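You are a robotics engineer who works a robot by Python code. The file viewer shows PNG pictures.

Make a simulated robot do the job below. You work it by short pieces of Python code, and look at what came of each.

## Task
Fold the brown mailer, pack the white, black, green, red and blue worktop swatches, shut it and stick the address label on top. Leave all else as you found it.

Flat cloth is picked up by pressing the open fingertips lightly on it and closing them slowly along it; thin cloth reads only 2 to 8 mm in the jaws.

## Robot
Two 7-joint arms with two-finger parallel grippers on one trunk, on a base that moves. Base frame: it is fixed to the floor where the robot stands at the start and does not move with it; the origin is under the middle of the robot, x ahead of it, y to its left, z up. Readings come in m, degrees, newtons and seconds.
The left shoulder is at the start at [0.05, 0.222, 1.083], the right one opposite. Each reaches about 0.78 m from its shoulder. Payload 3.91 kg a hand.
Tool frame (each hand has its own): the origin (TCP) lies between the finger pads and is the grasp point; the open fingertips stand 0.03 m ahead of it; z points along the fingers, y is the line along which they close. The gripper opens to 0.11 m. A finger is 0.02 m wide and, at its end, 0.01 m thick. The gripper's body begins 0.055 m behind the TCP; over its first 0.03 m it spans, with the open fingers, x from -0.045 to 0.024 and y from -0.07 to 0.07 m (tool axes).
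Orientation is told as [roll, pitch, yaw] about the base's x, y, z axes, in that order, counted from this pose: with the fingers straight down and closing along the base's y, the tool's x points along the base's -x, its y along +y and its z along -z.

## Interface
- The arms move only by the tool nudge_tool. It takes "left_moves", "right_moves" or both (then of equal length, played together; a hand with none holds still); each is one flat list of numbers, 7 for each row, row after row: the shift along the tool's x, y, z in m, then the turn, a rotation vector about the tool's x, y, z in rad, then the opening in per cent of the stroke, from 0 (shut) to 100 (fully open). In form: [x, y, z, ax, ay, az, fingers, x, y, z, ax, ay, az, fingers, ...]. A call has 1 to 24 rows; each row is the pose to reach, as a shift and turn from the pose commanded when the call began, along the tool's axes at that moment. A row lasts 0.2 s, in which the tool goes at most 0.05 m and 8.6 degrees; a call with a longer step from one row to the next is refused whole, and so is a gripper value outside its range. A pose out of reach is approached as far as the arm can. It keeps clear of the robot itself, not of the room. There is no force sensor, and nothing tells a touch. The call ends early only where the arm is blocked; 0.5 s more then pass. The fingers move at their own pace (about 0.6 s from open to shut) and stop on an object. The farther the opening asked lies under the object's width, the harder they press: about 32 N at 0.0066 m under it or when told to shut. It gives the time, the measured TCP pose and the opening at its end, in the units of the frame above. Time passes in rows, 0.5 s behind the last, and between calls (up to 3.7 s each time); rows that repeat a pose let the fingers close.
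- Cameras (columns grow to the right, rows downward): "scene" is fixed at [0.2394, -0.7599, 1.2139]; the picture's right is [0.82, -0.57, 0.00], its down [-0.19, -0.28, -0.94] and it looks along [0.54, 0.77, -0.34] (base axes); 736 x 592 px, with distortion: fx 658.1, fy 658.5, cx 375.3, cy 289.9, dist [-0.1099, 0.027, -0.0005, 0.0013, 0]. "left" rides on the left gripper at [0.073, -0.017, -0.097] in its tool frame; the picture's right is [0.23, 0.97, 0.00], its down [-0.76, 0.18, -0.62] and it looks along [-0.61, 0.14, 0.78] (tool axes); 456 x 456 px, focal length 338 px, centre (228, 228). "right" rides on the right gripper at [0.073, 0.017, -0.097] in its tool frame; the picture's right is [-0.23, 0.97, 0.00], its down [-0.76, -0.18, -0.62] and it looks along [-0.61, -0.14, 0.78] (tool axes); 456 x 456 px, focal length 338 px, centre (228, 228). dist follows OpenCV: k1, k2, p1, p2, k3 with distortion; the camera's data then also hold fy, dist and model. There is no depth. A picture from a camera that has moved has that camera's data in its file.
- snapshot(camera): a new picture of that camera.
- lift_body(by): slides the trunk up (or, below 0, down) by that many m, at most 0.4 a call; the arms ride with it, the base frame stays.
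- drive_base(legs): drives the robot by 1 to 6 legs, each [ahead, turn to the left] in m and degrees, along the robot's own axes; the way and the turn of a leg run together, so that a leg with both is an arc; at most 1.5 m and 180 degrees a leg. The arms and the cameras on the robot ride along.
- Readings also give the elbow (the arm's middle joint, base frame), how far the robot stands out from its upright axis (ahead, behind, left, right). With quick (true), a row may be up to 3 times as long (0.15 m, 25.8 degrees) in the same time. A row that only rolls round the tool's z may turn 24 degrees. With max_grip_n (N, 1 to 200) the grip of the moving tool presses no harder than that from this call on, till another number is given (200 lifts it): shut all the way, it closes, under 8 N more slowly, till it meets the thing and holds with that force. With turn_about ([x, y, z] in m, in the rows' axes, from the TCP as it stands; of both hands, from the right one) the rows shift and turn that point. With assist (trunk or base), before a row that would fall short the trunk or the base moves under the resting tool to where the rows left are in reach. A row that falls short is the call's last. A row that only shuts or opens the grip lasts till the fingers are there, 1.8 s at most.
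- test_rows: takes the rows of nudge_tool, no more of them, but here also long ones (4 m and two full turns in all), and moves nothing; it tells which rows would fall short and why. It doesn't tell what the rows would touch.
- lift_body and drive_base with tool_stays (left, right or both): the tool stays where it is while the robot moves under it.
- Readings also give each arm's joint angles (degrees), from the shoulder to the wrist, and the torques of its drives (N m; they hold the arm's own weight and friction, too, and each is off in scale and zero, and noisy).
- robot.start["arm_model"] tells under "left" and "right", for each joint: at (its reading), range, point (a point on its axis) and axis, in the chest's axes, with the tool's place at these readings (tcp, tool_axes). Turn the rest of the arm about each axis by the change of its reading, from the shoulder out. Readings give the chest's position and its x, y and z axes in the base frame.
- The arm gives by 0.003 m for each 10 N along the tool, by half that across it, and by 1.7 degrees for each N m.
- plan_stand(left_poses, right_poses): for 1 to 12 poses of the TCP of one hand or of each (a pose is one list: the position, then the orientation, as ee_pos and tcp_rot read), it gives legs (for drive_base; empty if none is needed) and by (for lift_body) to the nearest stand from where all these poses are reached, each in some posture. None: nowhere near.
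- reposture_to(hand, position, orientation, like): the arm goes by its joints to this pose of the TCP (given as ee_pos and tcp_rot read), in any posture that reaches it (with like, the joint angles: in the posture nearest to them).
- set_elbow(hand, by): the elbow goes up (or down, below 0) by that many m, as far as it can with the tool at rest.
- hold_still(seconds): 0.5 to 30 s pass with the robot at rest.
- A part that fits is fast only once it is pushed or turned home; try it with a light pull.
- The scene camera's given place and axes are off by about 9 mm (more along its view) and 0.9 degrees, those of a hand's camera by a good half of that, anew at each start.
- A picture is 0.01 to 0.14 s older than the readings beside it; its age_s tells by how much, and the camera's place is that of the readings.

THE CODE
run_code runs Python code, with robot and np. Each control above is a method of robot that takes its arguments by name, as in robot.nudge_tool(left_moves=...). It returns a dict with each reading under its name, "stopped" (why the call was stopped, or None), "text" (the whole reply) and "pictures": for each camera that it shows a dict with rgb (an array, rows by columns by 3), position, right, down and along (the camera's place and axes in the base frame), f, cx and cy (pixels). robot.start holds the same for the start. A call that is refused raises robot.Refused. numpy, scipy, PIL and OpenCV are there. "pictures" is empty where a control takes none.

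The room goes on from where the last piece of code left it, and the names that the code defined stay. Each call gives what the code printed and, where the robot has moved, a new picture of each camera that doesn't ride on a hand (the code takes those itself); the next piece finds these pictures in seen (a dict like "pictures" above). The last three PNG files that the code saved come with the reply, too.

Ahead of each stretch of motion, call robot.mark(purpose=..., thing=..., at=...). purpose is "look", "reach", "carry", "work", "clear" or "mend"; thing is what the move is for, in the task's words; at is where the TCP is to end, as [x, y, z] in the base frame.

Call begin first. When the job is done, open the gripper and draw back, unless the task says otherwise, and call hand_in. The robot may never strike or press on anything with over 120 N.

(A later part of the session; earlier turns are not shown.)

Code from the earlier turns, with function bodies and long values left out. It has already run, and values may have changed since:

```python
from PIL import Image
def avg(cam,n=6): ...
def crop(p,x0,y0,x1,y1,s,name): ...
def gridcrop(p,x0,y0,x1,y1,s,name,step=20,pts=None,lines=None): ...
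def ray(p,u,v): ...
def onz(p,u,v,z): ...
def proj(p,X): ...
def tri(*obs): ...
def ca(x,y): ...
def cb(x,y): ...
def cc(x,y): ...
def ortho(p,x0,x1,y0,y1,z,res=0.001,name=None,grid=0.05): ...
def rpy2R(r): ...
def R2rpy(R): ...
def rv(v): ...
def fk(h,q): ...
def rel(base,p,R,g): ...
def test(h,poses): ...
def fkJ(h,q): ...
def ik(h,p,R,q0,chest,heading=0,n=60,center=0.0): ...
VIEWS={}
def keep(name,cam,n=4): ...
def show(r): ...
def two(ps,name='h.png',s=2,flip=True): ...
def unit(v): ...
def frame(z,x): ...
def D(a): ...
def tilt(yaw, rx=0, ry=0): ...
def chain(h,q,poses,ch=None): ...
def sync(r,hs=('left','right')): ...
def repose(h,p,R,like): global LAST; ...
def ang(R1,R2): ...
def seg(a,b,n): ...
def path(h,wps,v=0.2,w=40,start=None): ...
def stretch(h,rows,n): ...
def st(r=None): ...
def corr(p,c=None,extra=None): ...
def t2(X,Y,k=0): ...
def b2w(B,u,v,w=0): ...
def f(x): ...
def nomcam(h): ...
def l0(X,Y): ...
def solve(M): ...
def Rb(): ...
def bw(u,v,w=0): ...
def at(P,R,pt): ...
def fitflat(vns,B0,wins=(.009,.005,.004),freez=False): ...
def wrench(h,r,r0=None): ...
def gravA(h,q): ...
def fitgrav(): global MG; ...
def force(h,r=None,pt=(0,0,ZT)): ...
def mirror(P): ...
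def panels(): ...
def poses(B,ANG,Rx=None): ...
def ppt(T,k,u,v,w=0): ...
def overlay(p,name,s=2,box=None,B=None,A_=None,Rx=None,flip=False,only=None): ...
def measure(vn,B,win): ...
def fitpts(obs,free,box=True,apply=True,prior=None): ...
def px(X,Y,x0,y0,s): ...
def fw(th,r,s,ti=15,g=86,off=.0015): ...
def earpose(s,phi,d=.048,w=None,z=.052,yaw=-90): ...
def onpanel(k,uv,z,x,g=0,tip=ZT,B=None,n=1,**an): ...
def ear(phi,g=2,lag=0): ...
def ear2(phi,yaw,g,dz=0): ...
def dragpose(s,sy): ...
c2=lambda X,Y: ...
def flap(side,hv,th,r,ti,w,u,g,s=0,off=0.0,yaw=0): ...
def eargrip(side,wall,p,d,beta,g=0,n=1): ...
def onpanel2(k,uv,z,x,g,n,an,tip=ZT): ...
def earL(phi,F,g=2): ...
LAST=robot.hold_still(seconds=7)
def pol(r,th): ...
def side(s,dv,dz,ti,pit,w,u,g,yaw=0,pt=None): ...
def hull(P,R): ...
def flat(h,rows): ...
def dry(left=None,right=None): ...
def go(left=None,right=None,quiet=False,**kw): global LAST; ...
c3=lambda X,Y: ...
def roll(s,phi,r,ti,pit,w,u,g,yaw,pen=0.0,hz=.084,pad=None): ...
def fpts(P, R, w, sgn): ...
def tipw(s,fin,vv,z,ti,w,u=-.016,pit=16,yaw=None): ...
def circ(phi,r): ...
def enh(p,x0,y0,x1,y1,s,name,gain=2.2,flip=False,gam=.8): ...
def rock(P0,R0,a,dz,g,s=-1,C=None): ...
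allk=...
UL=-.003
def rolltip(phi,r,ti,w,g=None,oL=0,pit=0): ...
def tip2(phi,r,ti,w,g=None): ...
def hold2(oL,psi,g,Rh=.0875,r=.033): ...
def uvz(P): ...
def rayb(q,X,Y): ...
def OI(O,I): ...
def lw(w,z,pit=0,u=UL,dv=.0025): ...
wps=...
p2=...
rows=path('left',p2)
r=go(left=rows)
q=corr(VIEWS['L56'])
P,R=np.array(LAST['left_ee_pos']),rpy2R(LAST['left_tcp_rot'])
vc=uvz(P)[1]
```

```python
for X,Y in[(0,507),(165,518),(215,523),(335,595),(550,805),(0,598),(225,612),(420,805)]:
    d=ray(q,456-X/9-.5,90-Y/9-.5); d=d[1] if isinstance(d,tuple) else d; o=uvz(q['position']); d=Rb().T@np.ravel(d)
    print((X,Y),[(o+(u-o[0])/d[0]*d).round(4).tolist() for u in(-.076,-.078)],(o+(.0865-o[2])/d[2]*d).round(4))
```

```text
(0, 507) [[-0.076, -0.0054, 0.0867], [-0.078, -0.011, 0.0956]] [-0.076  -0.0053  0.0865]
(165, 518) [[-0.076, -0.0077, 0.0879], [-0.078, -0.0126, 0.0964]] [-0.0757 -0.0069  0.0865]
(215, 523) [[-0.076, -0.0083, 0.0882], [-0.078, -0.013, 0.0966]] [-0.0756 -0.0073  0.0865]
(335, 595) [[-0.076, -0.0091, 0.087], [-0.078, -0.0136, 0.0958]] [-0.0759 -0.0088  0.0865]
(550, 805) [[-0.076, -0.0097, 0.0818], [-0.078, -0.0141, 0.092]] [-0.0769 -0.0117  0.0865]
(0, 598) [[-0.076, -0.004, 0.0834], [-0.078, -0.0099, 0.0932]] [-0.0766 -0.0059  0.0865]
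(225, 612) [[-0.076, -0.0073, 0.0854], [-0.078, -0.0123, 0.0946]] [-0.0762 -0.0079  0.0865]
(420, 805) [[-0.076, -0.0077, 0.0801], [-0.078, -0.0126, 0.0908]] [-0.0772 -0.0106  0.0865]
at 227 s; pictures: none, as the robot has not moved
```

```python
p2=[lw(.0095,z,pit,u,-.0015)[:2]+(6.8,1) for z,pit,u in [(-.006,14,.0185),(-.008,16,.018),(-.011,16,.018)]]
rows=path('left',p2)
robot.mark(purpose='work',thing='brown mailer: left inner wall, press the tabs home',at=rows[-1][0].round(3).tolist())
r=go(left=rows); print(force('left'),force('right')); print([ (k,r[k]) for k in r if k not in allk and k!='pictures'])
P,R=np.array(r['left_ee_pos']),rpy2R(r['left_tcp_rot'])
print(fpts(P,R,r['left_grip_width'],-1)[[0,4]].round(4),hull(P,R)[4])
keep('L57','left',5); enh(VIEWS['L57'],0,0,456,456,2,'a.png',flip=True,gain=1.8)
enh(VIEWS['L57'],200,0,300,180,6,'b.png',flip=True,gain=2.8)
```

```text
left [0.6176, -0.0467, 0.8867] [-0.1, -13.9, 2.4] w 0.0092 err mm [ 2.2  1.7 16.6] deg [-0.2  2.1 -0.1] q [107, 3, -110, 95, 91, -71, 94] tq [0.88, -4.13, -3.5, 2.1, 0.59, 1.27, 0.38]
right [0.6023, -0.2988, 0.9143] [0.8, 16.4, -177.1] w 0.0089 err mm [ 2.3 -0.2  4.9] deg [ 0.3 -0.4 -0.7] q [106, 74, -104, 124, -99, 78, 48] tq [3.58, -2.44, 2.04, 1.95, 0.83, 0.41, -0.41]
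t 227.5 chest [0.1971, 0.0004, 1.0823]
[  1.8  -5.6 -35.4] [-3.   2.  -8.3]
[]
[[0.0283 0.1179 0.0104]
 [0.0095 0.1179 0.0057]] [-0.0245  0.0527  0.0829]
at 228 s; pictures: scene, a.png, b.png
```

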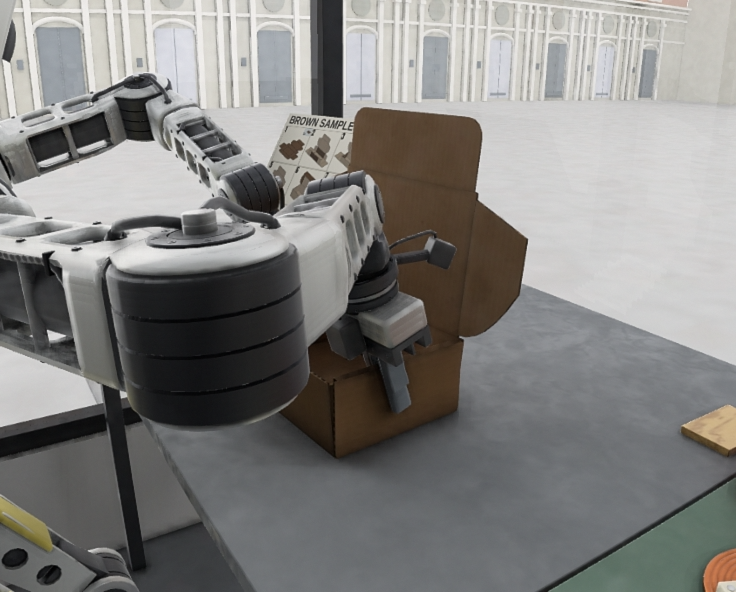

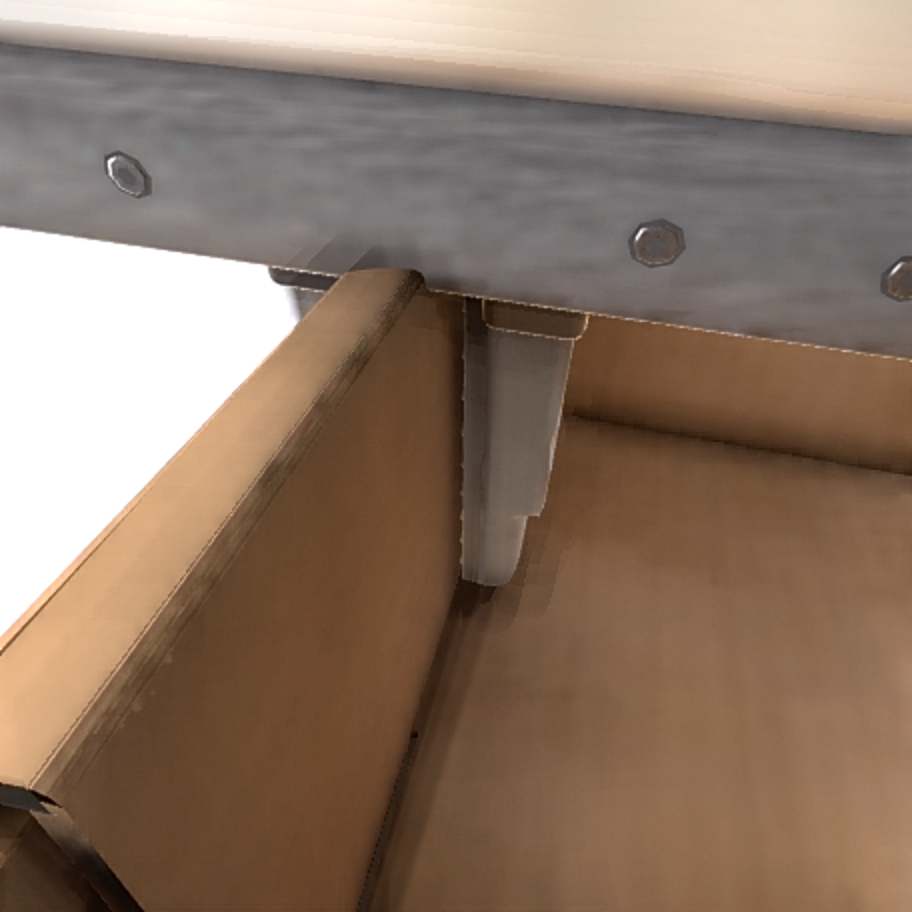

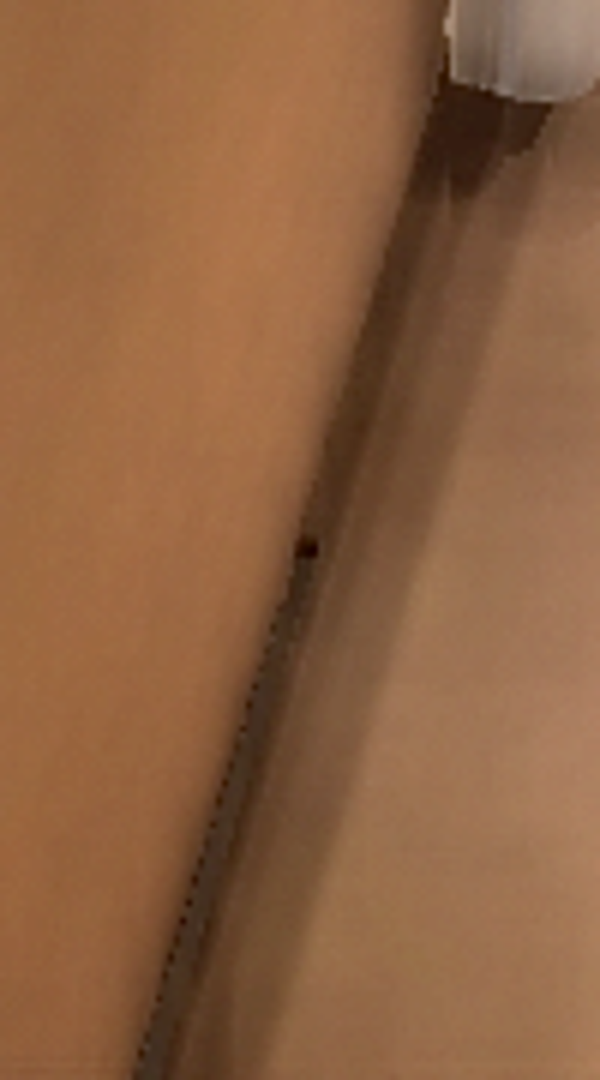

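```python
keep('L57','left',8); q=corr(VIEWS['L57'])
enh(VIEWS['L57'],380,0,456,90,9,'a.png',flip=True,gain=1.8)
enh(VIEWS['L57'],230,280,310,340,10,'b.png',flip=True,gain=1.8)
# expected image direction of a level line across the wall at its front end and at the rail
for u in(-.076,-.024):
    for sl in(0,27):
        a=proj(q,bw(u,.1272-.003,.0865-.003))[0]; b=proj(q,bw(u,.1272-.003-.003,.0865-.003+.003*np.tan(D(sl))))[0]
        print(u,sl,'slope in flipped picture',np.degrees(np.arctan2(-(b-a)[1],-(b-a)[0])).round(1),a.round(0))
```

```text
-0.076 0 slope in flipped picture 15.7 [489.  77.]
-0.076 27 slope in flipped picture -1.5 [489.  77.]
-0.024 0 slope in flipped picture 8.5 [275. 321.]
-0.024 27 slope in flipped picture -20.1 [275. 321.]
at 228 s; pictures: a.png, b.png
```

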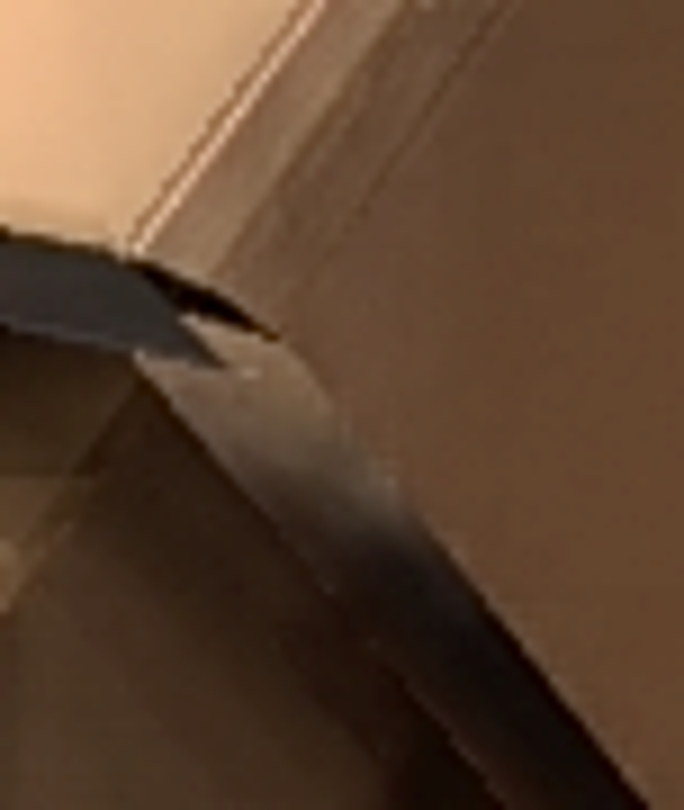

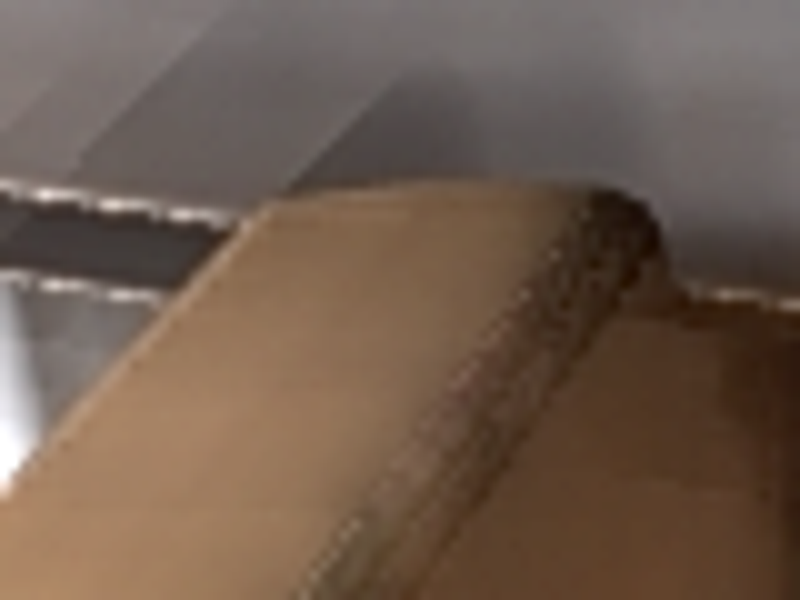

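```python
p2=[lw(.0095,z,pit,u,-.001)[:2]+(6.8,1) for z,pit,u in [(-.013,17,.018),(-.015,17.5,.018)]]
rows=path('left',p2)
r=go(left=rows); print(force('left'),force('right')); print([ (k,r[k]) for k in r if k not in allk and k!='pictures'])
P,R=np.array(r['left_ee_pos']),rpy2R(r['left_tcp_rot'])
print(fpts(P,R,r['left_grip_width'],-1)[[0,4]].round(4),hull(P,R)[4])
keep('L58','left',6)
enh(VIEWS['L58'],380,0,456,90,9,'a.png',flip=True,gain=1.8)
enh(VIEWS['L58'],230,280,310,340,10,'b.png',flip=True,gain=1.8)
enh(VIEWS['L58'],0,0,456,456,2,'c.png',flip=True,gain=1.8)
```

```text
left [0.6178, -0.0467, 0.8864] [-0.5, -14.4, 2.7] w 0.0092 err mm [ 3.2  1.2 20.3] deg [-0.6  3.1  0. ] q [107, 3, -110, 96, 90, -70, 94] tq [-1.94, -6.04, -5.09, 3.57, 1.21, 1.05, 0.23]
right [0.6023, -0.2988, 0.9144] [0.8, 16.4, -177.1] w 0.0089 err mm [ 2.3 -0.2  5. ] deg [ 0.3 -0.4 -0.7] q [106, 74, -104, 124, -99, 77, 48] tq [3.46, -3.46, 1.89, 1.43, 1.02, 0.53, -0.47]
t 228.4 chest [0.1971, 0.0003, 1.0826]
[ -0.3  -4.9 -41.1] [-3.3  1.9 -8.8]
[]
[[0.0288 0.1177 0.0102]
 [0.01   0.1177 0.0054]] [-0.0244  0.0529  0.0828]
at 228 s; pictures: scene, a.png, b.png, c.png
```

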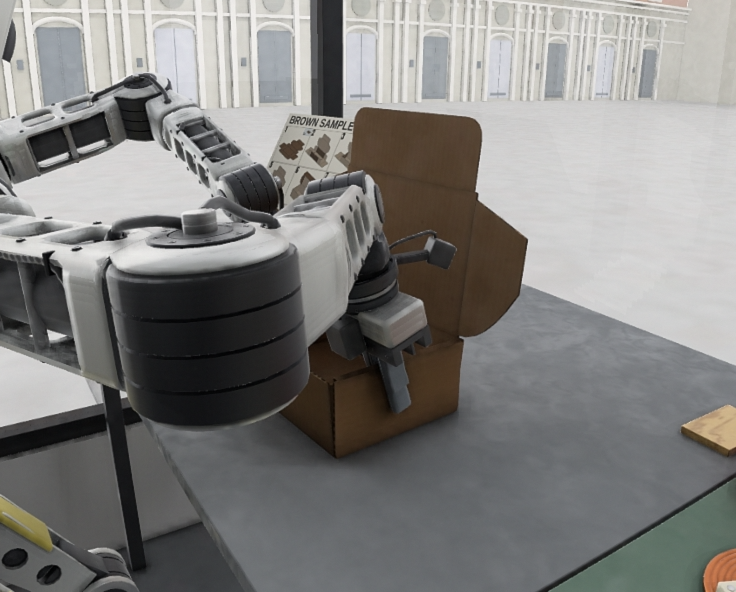

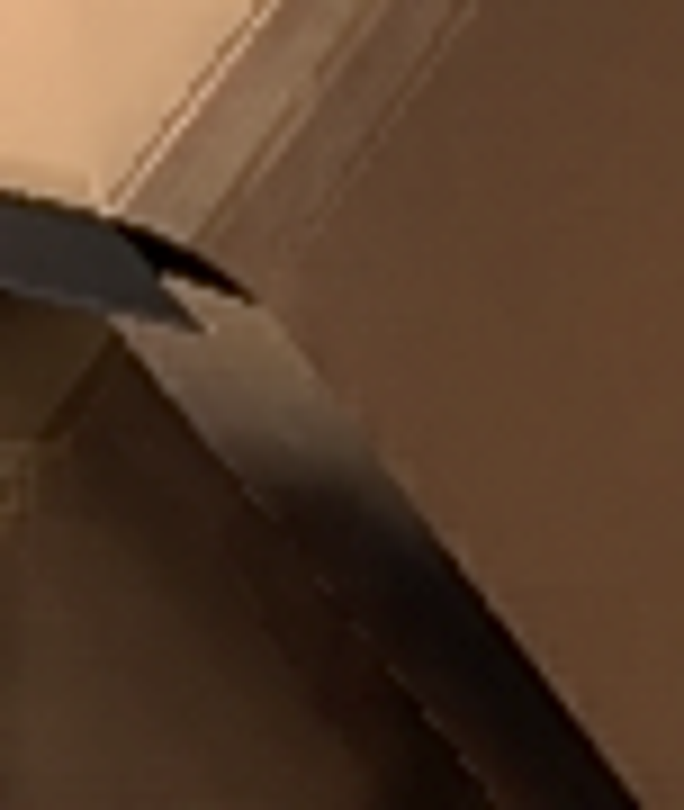

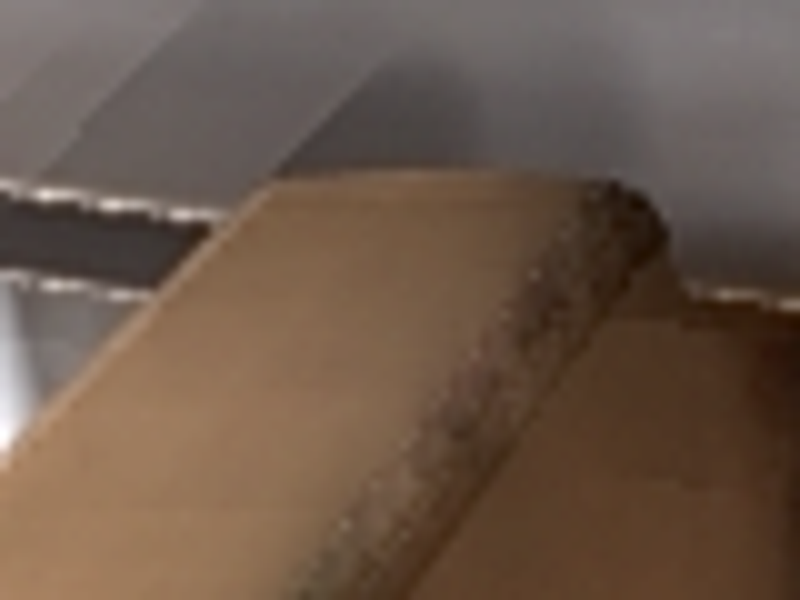

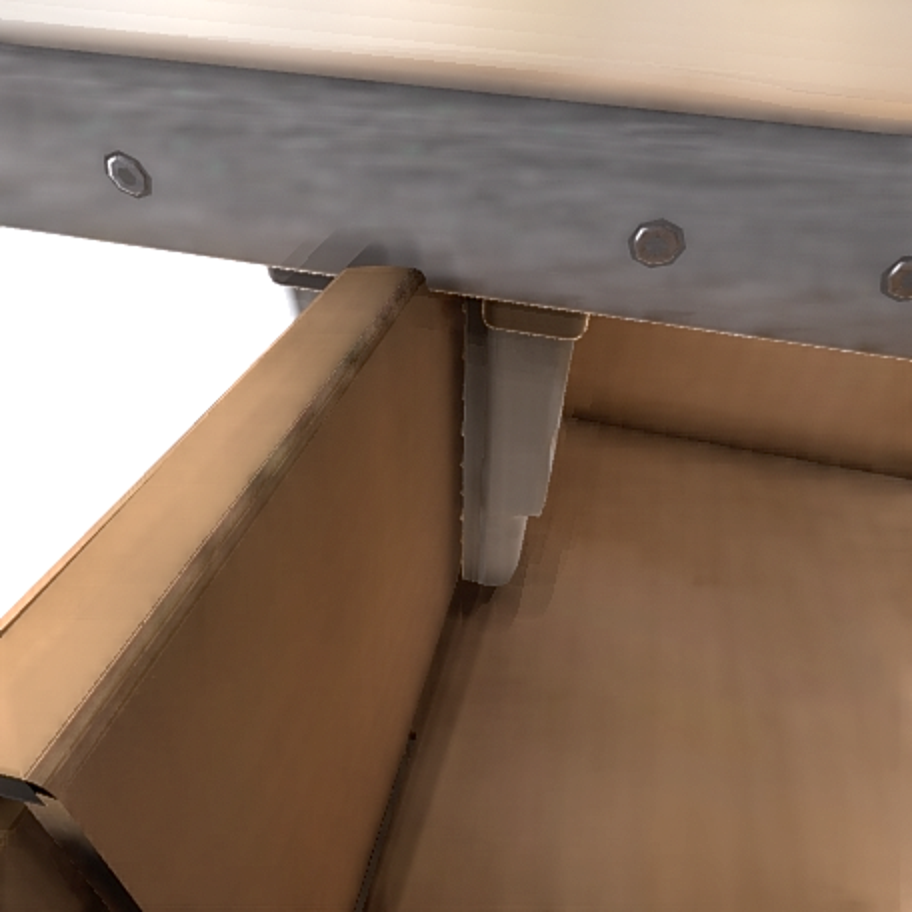

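```python
rows=path('left',[lw(.0095,-.003,15,.019,-.001)[:2]+(6.8,1),lw(.0095,.005,14,.0195,0)[:2]+(12,1),lw(.019,.009,13,.0195,.001),lw(.028,.016,10,.018,.002)])
robot.mark(purpose='work',thing='brown mailer: left inner wall, check that the tabs hold',at=rows[-1][0].round(3).tolist())
r=go(left=rows); print(force('left'),force('right'))
keep('L59','left',5)
enh(VIEWS['L59'],0,0,456,456,2,'a.png',flip=True,gain=1.8)
enh(VIEWS['L59'],200,0,320,180,6,'b.png',flip=True,gain=2.8)
```

```text
left [0.6195, -0.0545, 0.8976] [0.1, -10.0, 2.3] w 0.0282 err mm [ 0.8 -0.5  0.8] deg [ 0.1  0.  -0.2] q [106, 3, -107, 91, 96, -74, 89] tq [12.75, 0.14, 5.21, -2.39, -0.06, 0.13, 0.18]
right [0.6023, -0.2988, 0.9143] [0.8, 16.4, -177.1] w 0.0089 err mm [ 2.3 -0.2  4.9] deg [ 0.3 -0.4 -0.7] q [106, 75, -104, 124, -99, 78, 48] tq [3.62, -2.53, 2.48, 1.18, 0.49, 0.27, -0.46]
t 229.5 chest [0.1983, -0.0, 1.0821]
[-0.7 -0.6 -0.3] [-1.1  1.4 -8.5]
at 230 s; pictures: scene, a.png, b.png
```

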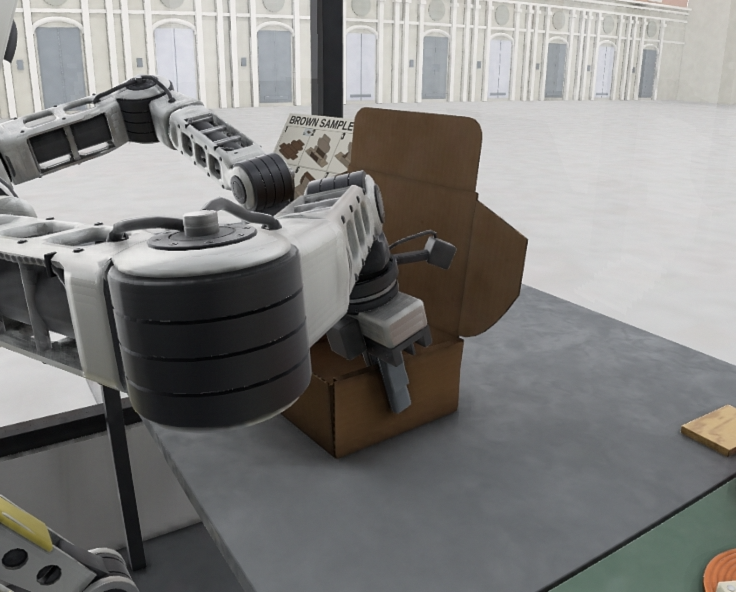

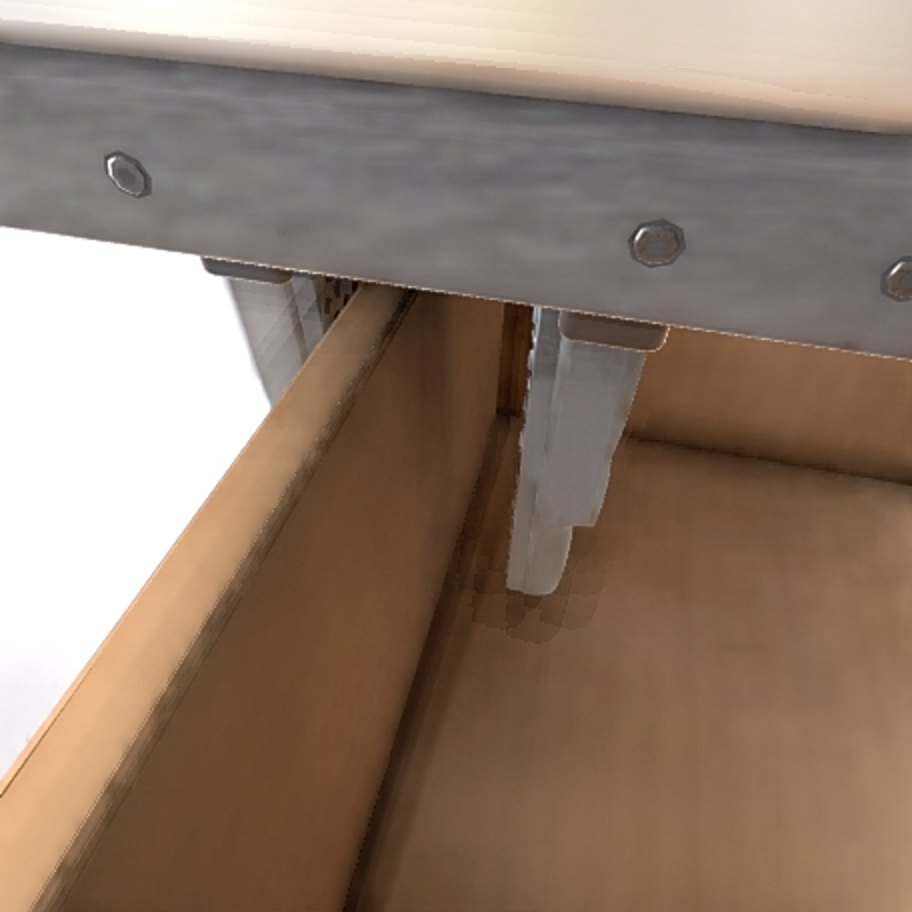

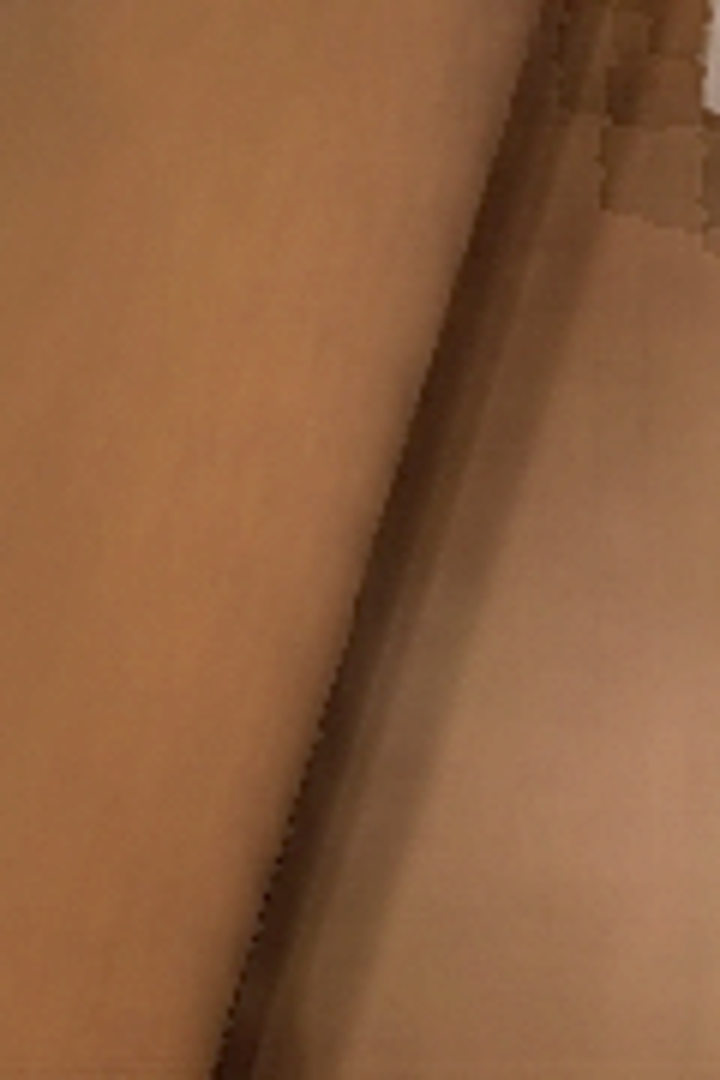

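```python
enh(VIEWS['L45'],60,0,110,130,9,'a.png',flip=True,gain=2.2)
q=corr(VIEWS['L45']); print(uvz(q['position']))
for z in(0,.001,.002,.003): print(z,proj(q,bw(.045,-.121,z))[0].round(2))
# tab length from the flat panel
q=corr(VIEWS['L42'])
for X,Y in[(189,595),(172,600),(98,738),(104,755),(170,610),(107,733)]:
    print(uvz(onz(q,*t2(X,Y),.8545)).round(4))
enh(VIEWS['L42'],350,60,420,170,9,'b.png',flip=True,gain=1.4)
```

```text
[-0.0794  0.0622  0.1938]
0 [81.5  82.54]
0.001 [80.55 82.61]
0.002 [79.6  82.67]
0.003 [78.64 82.74]
[-0.0318  0.169   0.003 ]
[-0.0336  0.1718  0.003 ]
[-0.0611  0.1715  0.003 ]
[-0.0634  0.1689  0.003 ]
[-0.0357  0.1711  0.003 ]
[-0.0599  0.1704  0.003 ]
at 230 s; pictures: a.png, b.png
```

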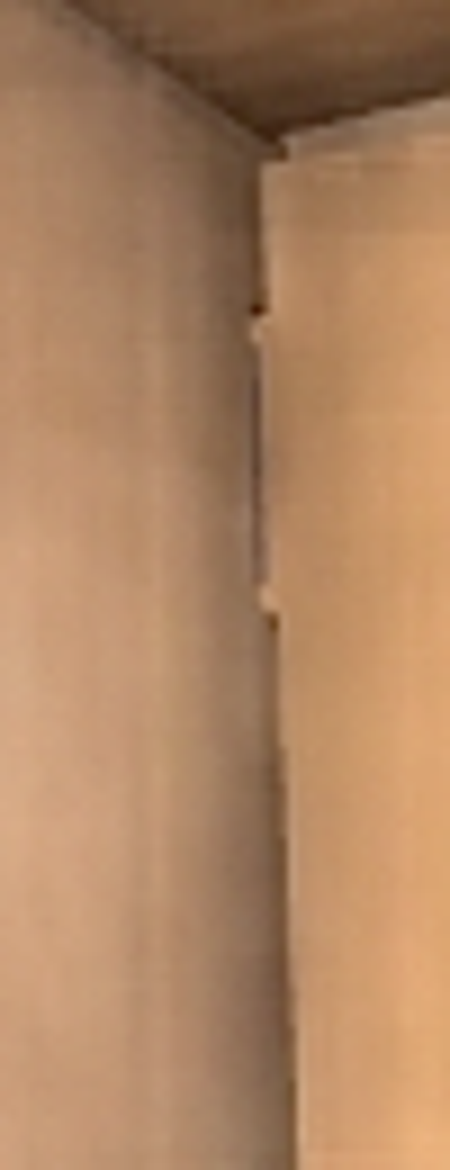

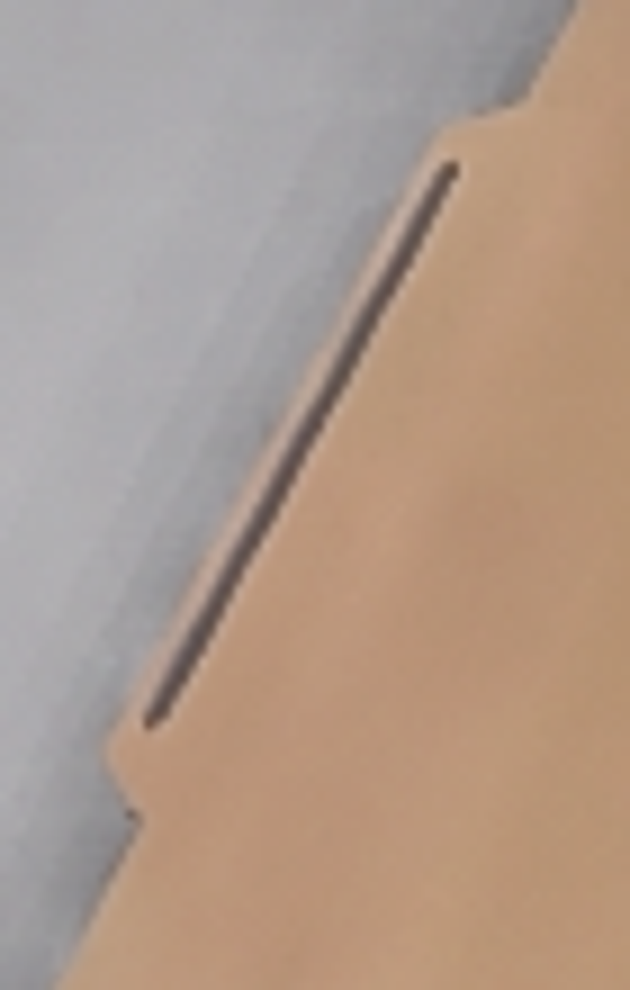

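```python
print(list(VIEWS.keys()))
ortho(corr(VIEWS['L0']),.45,1.05,-.05,.72,.8615,.0007,'a.png')
ortho(corr(VIEWS['L1']),.45,1.05,-.05,.72,.8615,.0007,'b.png')
ortho(corr(VIEWS['S0']),.45,1.05,-.05,.72,.8615,.0007,'c.png')
```

```text
['S0', 'R0', 'L0', 'R1', 'L1', 'R2', 'L2', 'R3', 'L3', 'R4', 'L4', 'S4', 'R5', 'L5', 'R6', 'L6', 'S6', 'R7', 'S7', 'R8', 'S8', 'R9', 'S9', 'L9', 'R10', 'S10', 'R11', 'S11', 'R12', 'L12', 'S12', 'R13', 'S13', 'R14', 'S14', 'R15', 'S15', 'R16', 'S16', 'R17', 'R18', 'R19', 'S19', 'R20', 'S20', 'L20', 'R21', 'L21', 'R22', 'S22', 'R23', 'S23', 'L24', 'S24', 'L25', 'S25', 'L26', 'S26', 'L27', 'L28', 'S28', 'L29', 'S29', 'L30', 'S30', 'R30', 'R31', 'R32', 'S32', 'R33', 'S33', 'R34', 'S34', 'S35', 'R35', 'L35', 'S36', 'R36', 'L36', 'S37', 'R37', 'L37', 'R38', 'S38', 'R39', 'S39', 'R40', 'S40', 'L41', 'S41', 'R41', 'L42', 'L43', 'L44', 'S44', 'R44', 'L45', 'S45', 'R45', 'L46', 'R46', 'L47', 'R47', 'L48', 'S48', 'L49', 'R49', 'L50', 'R50', 'L51', 'L52', 'S52', 'L53', 'L54', 'R54', 'S54', 'L55', 'L56', 'L57', 'L58', 'L59']
at 230 s; pictures: a.png, b.png, c.png
```

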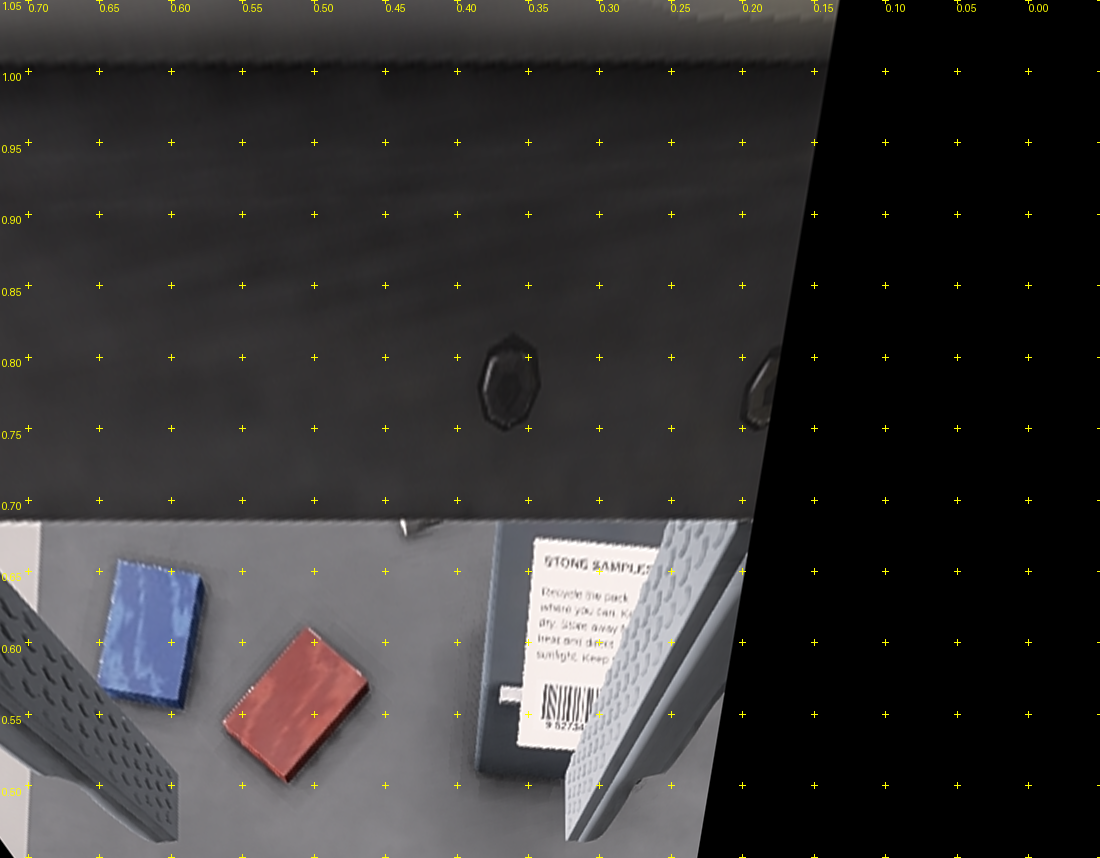

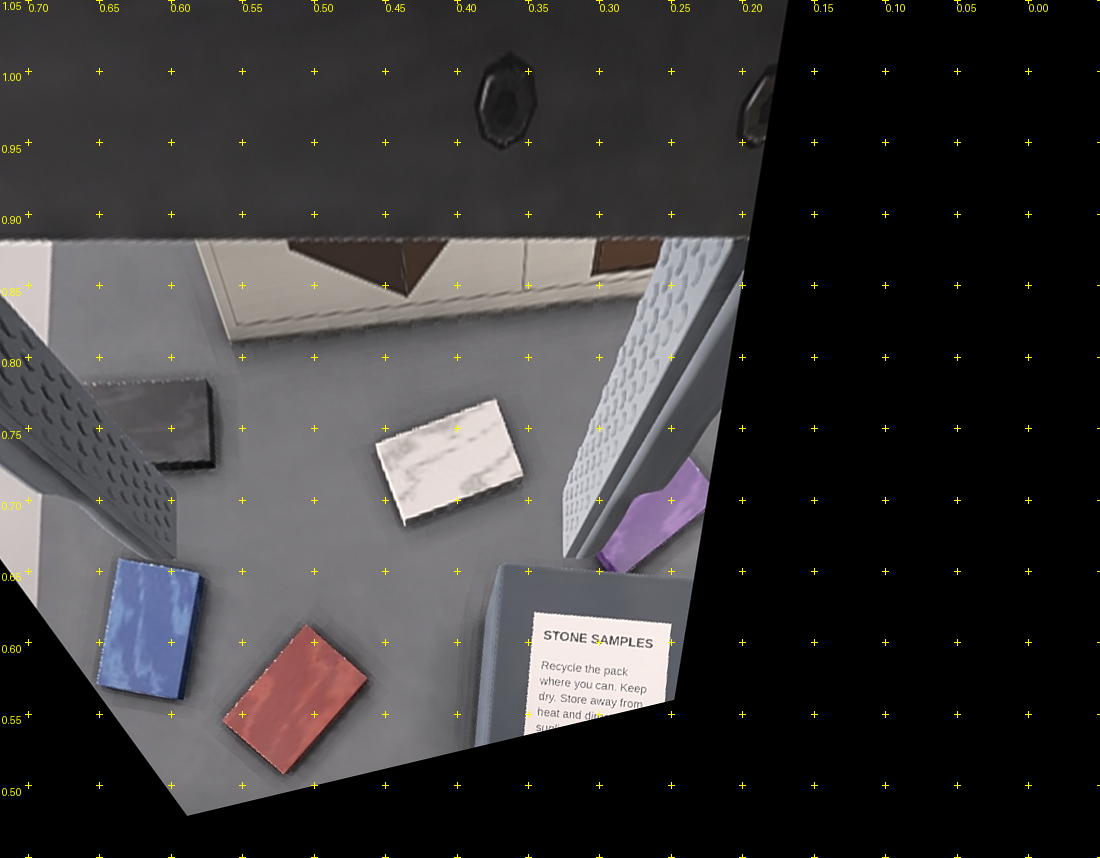

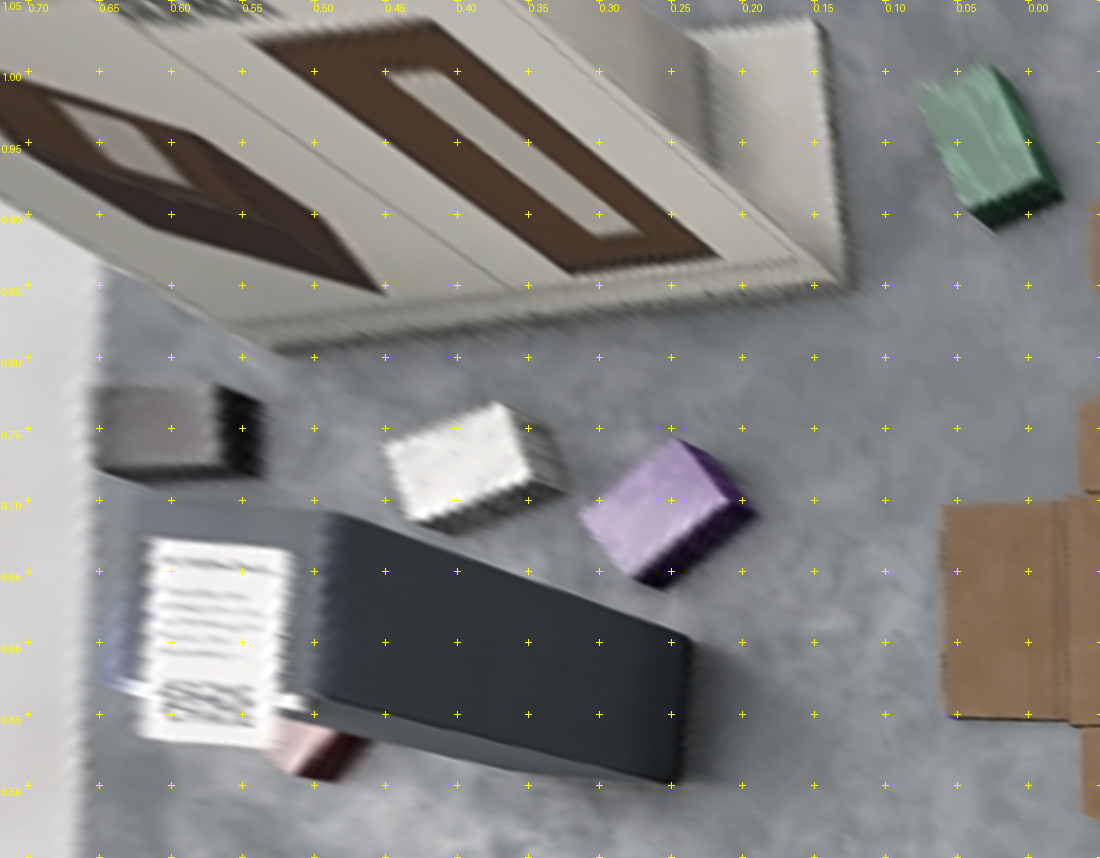

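```python
keep('S60','scene',4)
enh(VIEWS['S60'],0,250,300,592,3,'a.png',gain=1.3)
two([VIEWS['R30'],VIEWS['R32']])
for n in['S0','S4']: print(n)
im=Image.new('RGB',(736*2,592)); im.paste(Image.fromarray(VIEWS['S0']['rgb']),(0,0)); im.paste(Image.fromarray(VIEWS['S4']['rgb']),(736,0)); im.save('c.png')
print(robot.start['text'][:3000])
```

```text
S0
S4
time_s: 0.0
left_ee_pos: [0.3754, 0.4323, 1.0749]
left_tcp_rot: [0.1, 0.0, 0.0]
left_grip_width: 0.1102
left_joint angles: [-10.0, 117.9, 20.8, 94.3, 118.3, -96.4, 13.6]
left_joint torques: [7.92, 8.59, 4.8, -3.13, 0.06, 0.15, 0.18]
left_elbow: [0.0957, 0.4808, 1.224]
right_ee_pos: [0.3407, 0.0229, 1.0957]
right_tcp_rot: [0.0, 0.1, 0.0]
right_grip_width: 0.1102
right_joint angles: [106.4, 7.5, -68.7, 93.3, -71.1, 111.5, -87.5]
right_joint torques: [10.97, 0.76, 5.14, -1.17, 0.12, 0.17, -0.11]
right_elbow: [0.3321, -0.2417, 1.1759]
trunk travel left (down, up): [-0.325, 0.157]
robot x, y, heading: [-0.0009, -0.0034, -0.0]
stands out: [0.42, 0.293, 0.549, 0.302]
chest position: [-0.001, -0.0007, 1.0831]
chest axes: [[1.0, 0.0, 0.0], [0.0, 1.0, 0.0], [0.0, 0.0, 1.0]]
at 230 s; pictures: a.png, h.png, c.png
```

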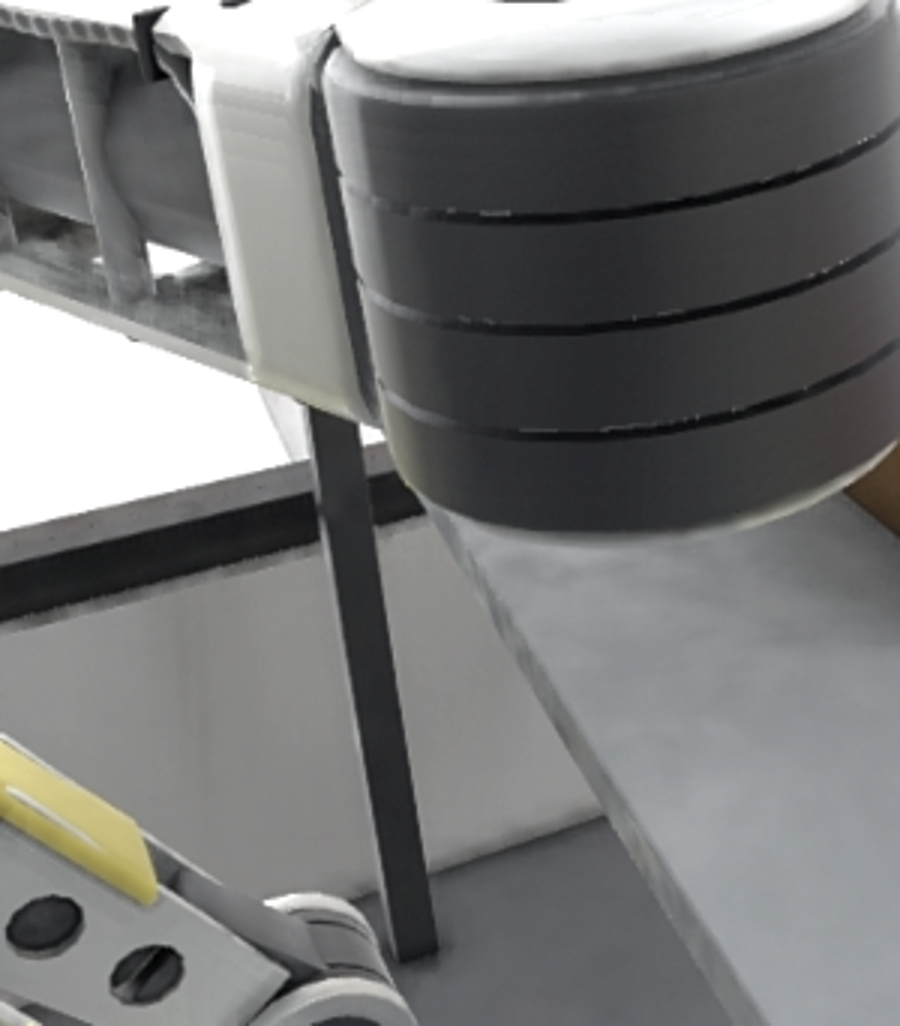

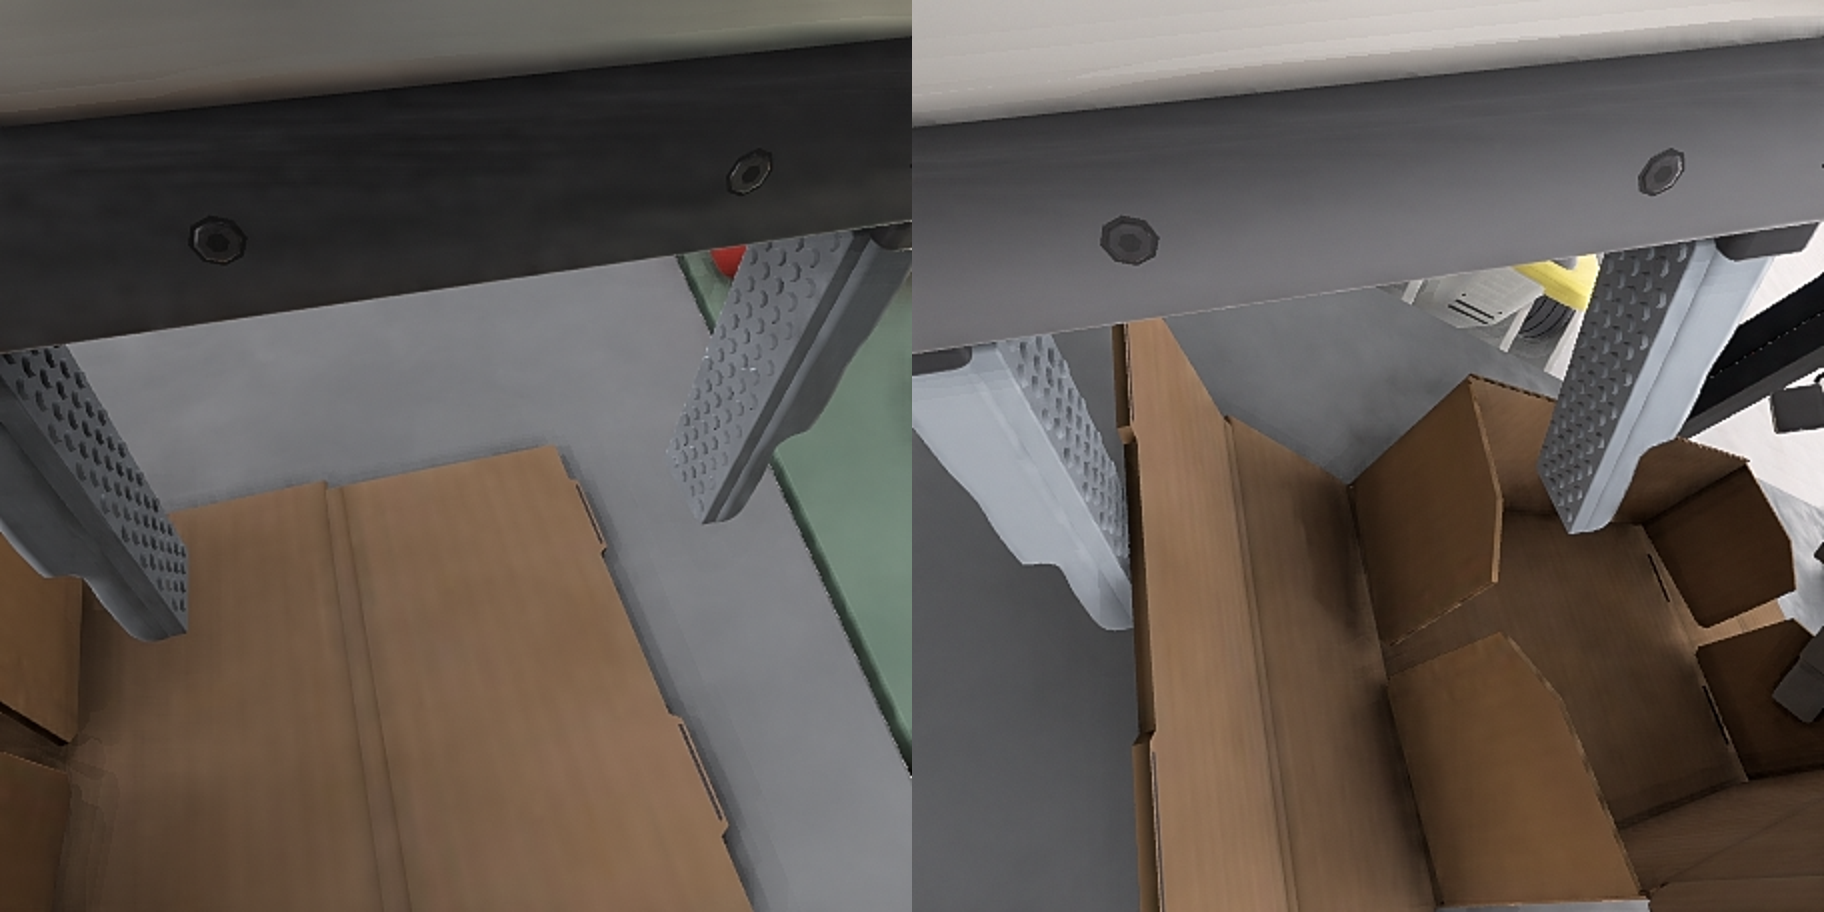

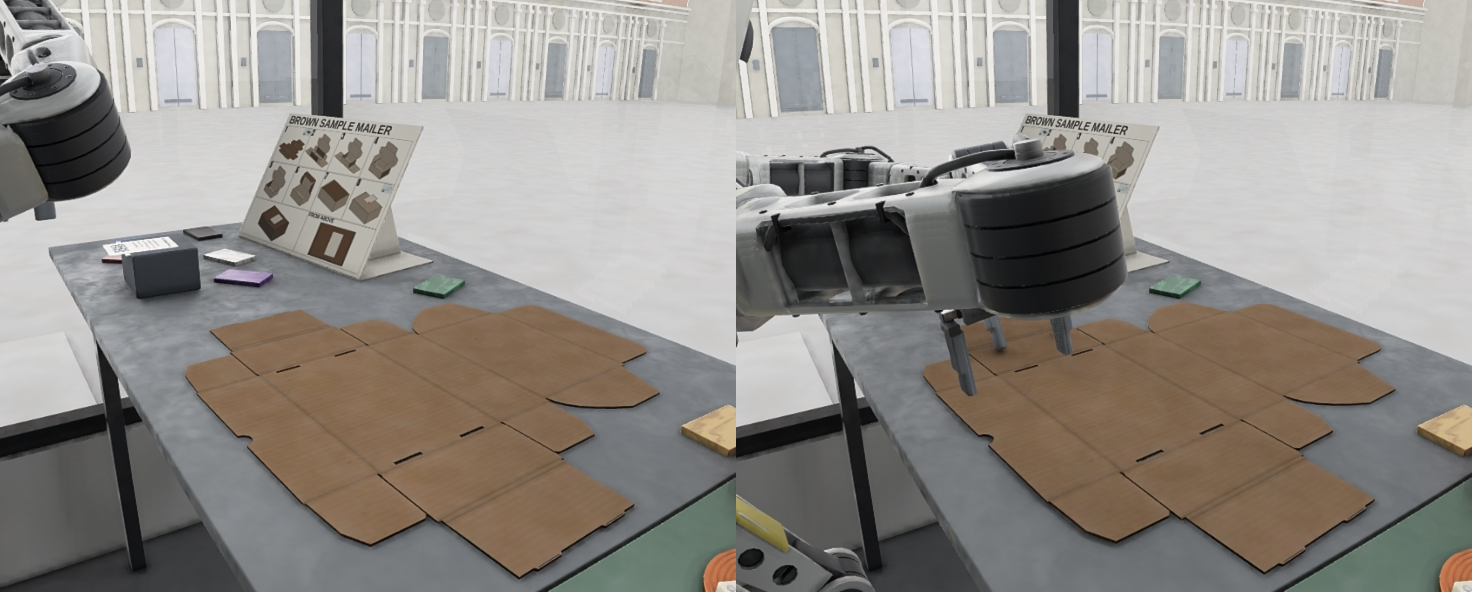

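```python
q=corr(VIEWS['S60'])
def ony(q,u,v,y):
    d=ray(q,u,v); d=np.ravel(d[1] if isinstance(d,tuple) else d); o=q['position']; return (o+(y-o[1])/d[1]*d).round(3)
for uv in[(0,250),(0,330),(0,400),(0,460),(0,495),(45,525),(105,548),(138,590)]:
    print(uv,[ony(q,*uv,y).tolist() for y in(-.08,0,.08)])
for uv in[(100,350),(150,425),(200,515),(250,590)]: print('table edge',onz(q,uv[0],uv[1],.8515).round(3))
for nm,P,yaw,pit in[('green',[.956,.033,.885],23.7,-45),('green',[.956,.033,.885],23.7,-30),('black',[.755,.619,.885],0,-30)]:
    print(nm,pit,robot.plan_stand(left_poses=[list(P)+list(R2rpy(rv([0,0,D(yaw)])@rv([0,D(pit),0])@tilt(0)))])['text'])
```

```text
(0, 250) [[0.291, -0.08, 1.05], [0.297, 0.0, 1.031], [0.302, 0.08, 1.012]]
(0, 330) [[0.278, -0.08, 0.97], [0.282, 0.0, 0.941], [0.286, 0.08, 0.912]]
(0, 400) [[0.265, -0.08, 0.895], [0.268, 0.0, 0.857], [0.27, 0.08, 0.82]]
(0, 460) [[0.253, -0.08, 0.827], [0.254, 0.0, 0.781], [0.255, 0.08, 0.736]]
(0, 495) [[0.245, -0.08, 0.785], [0.245, 0.0, 0.735], [0.245, 0.08, 0.685]]
(45, 525) [[0.282, -0.08, 0.73], [0.287, 0.0, 0.674], [0.291, 0.08, 0.617]]
(105, 548) [[0.342, -0.08, 0.671], [0.353, 0.0, 0.608], [0.364, 0.08, 0.544]]
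(138, 590) [[0.371, -0.08, 0.59], [0.386, -0.0, 0.517], [0.401, 0.08, 0.444]]
table edge [0.404 0.094 0.852]
table edge [ 0.402 -0.137  0.852]
table edge [ 0.391 -0.31   0.852]
table edge [ 0.389 -0.413  0.852]
green -45 legs: [[0.0, -60.0]]
by: 0.0
green -30 legs: [[0.0, -60.0]]
by: 0.0
black -30 legs: [[0.0, 45.0], [0.1061, 0.0], [0.0, -45.0]]
by: 0.0
at 230 s; pictures: scene
```

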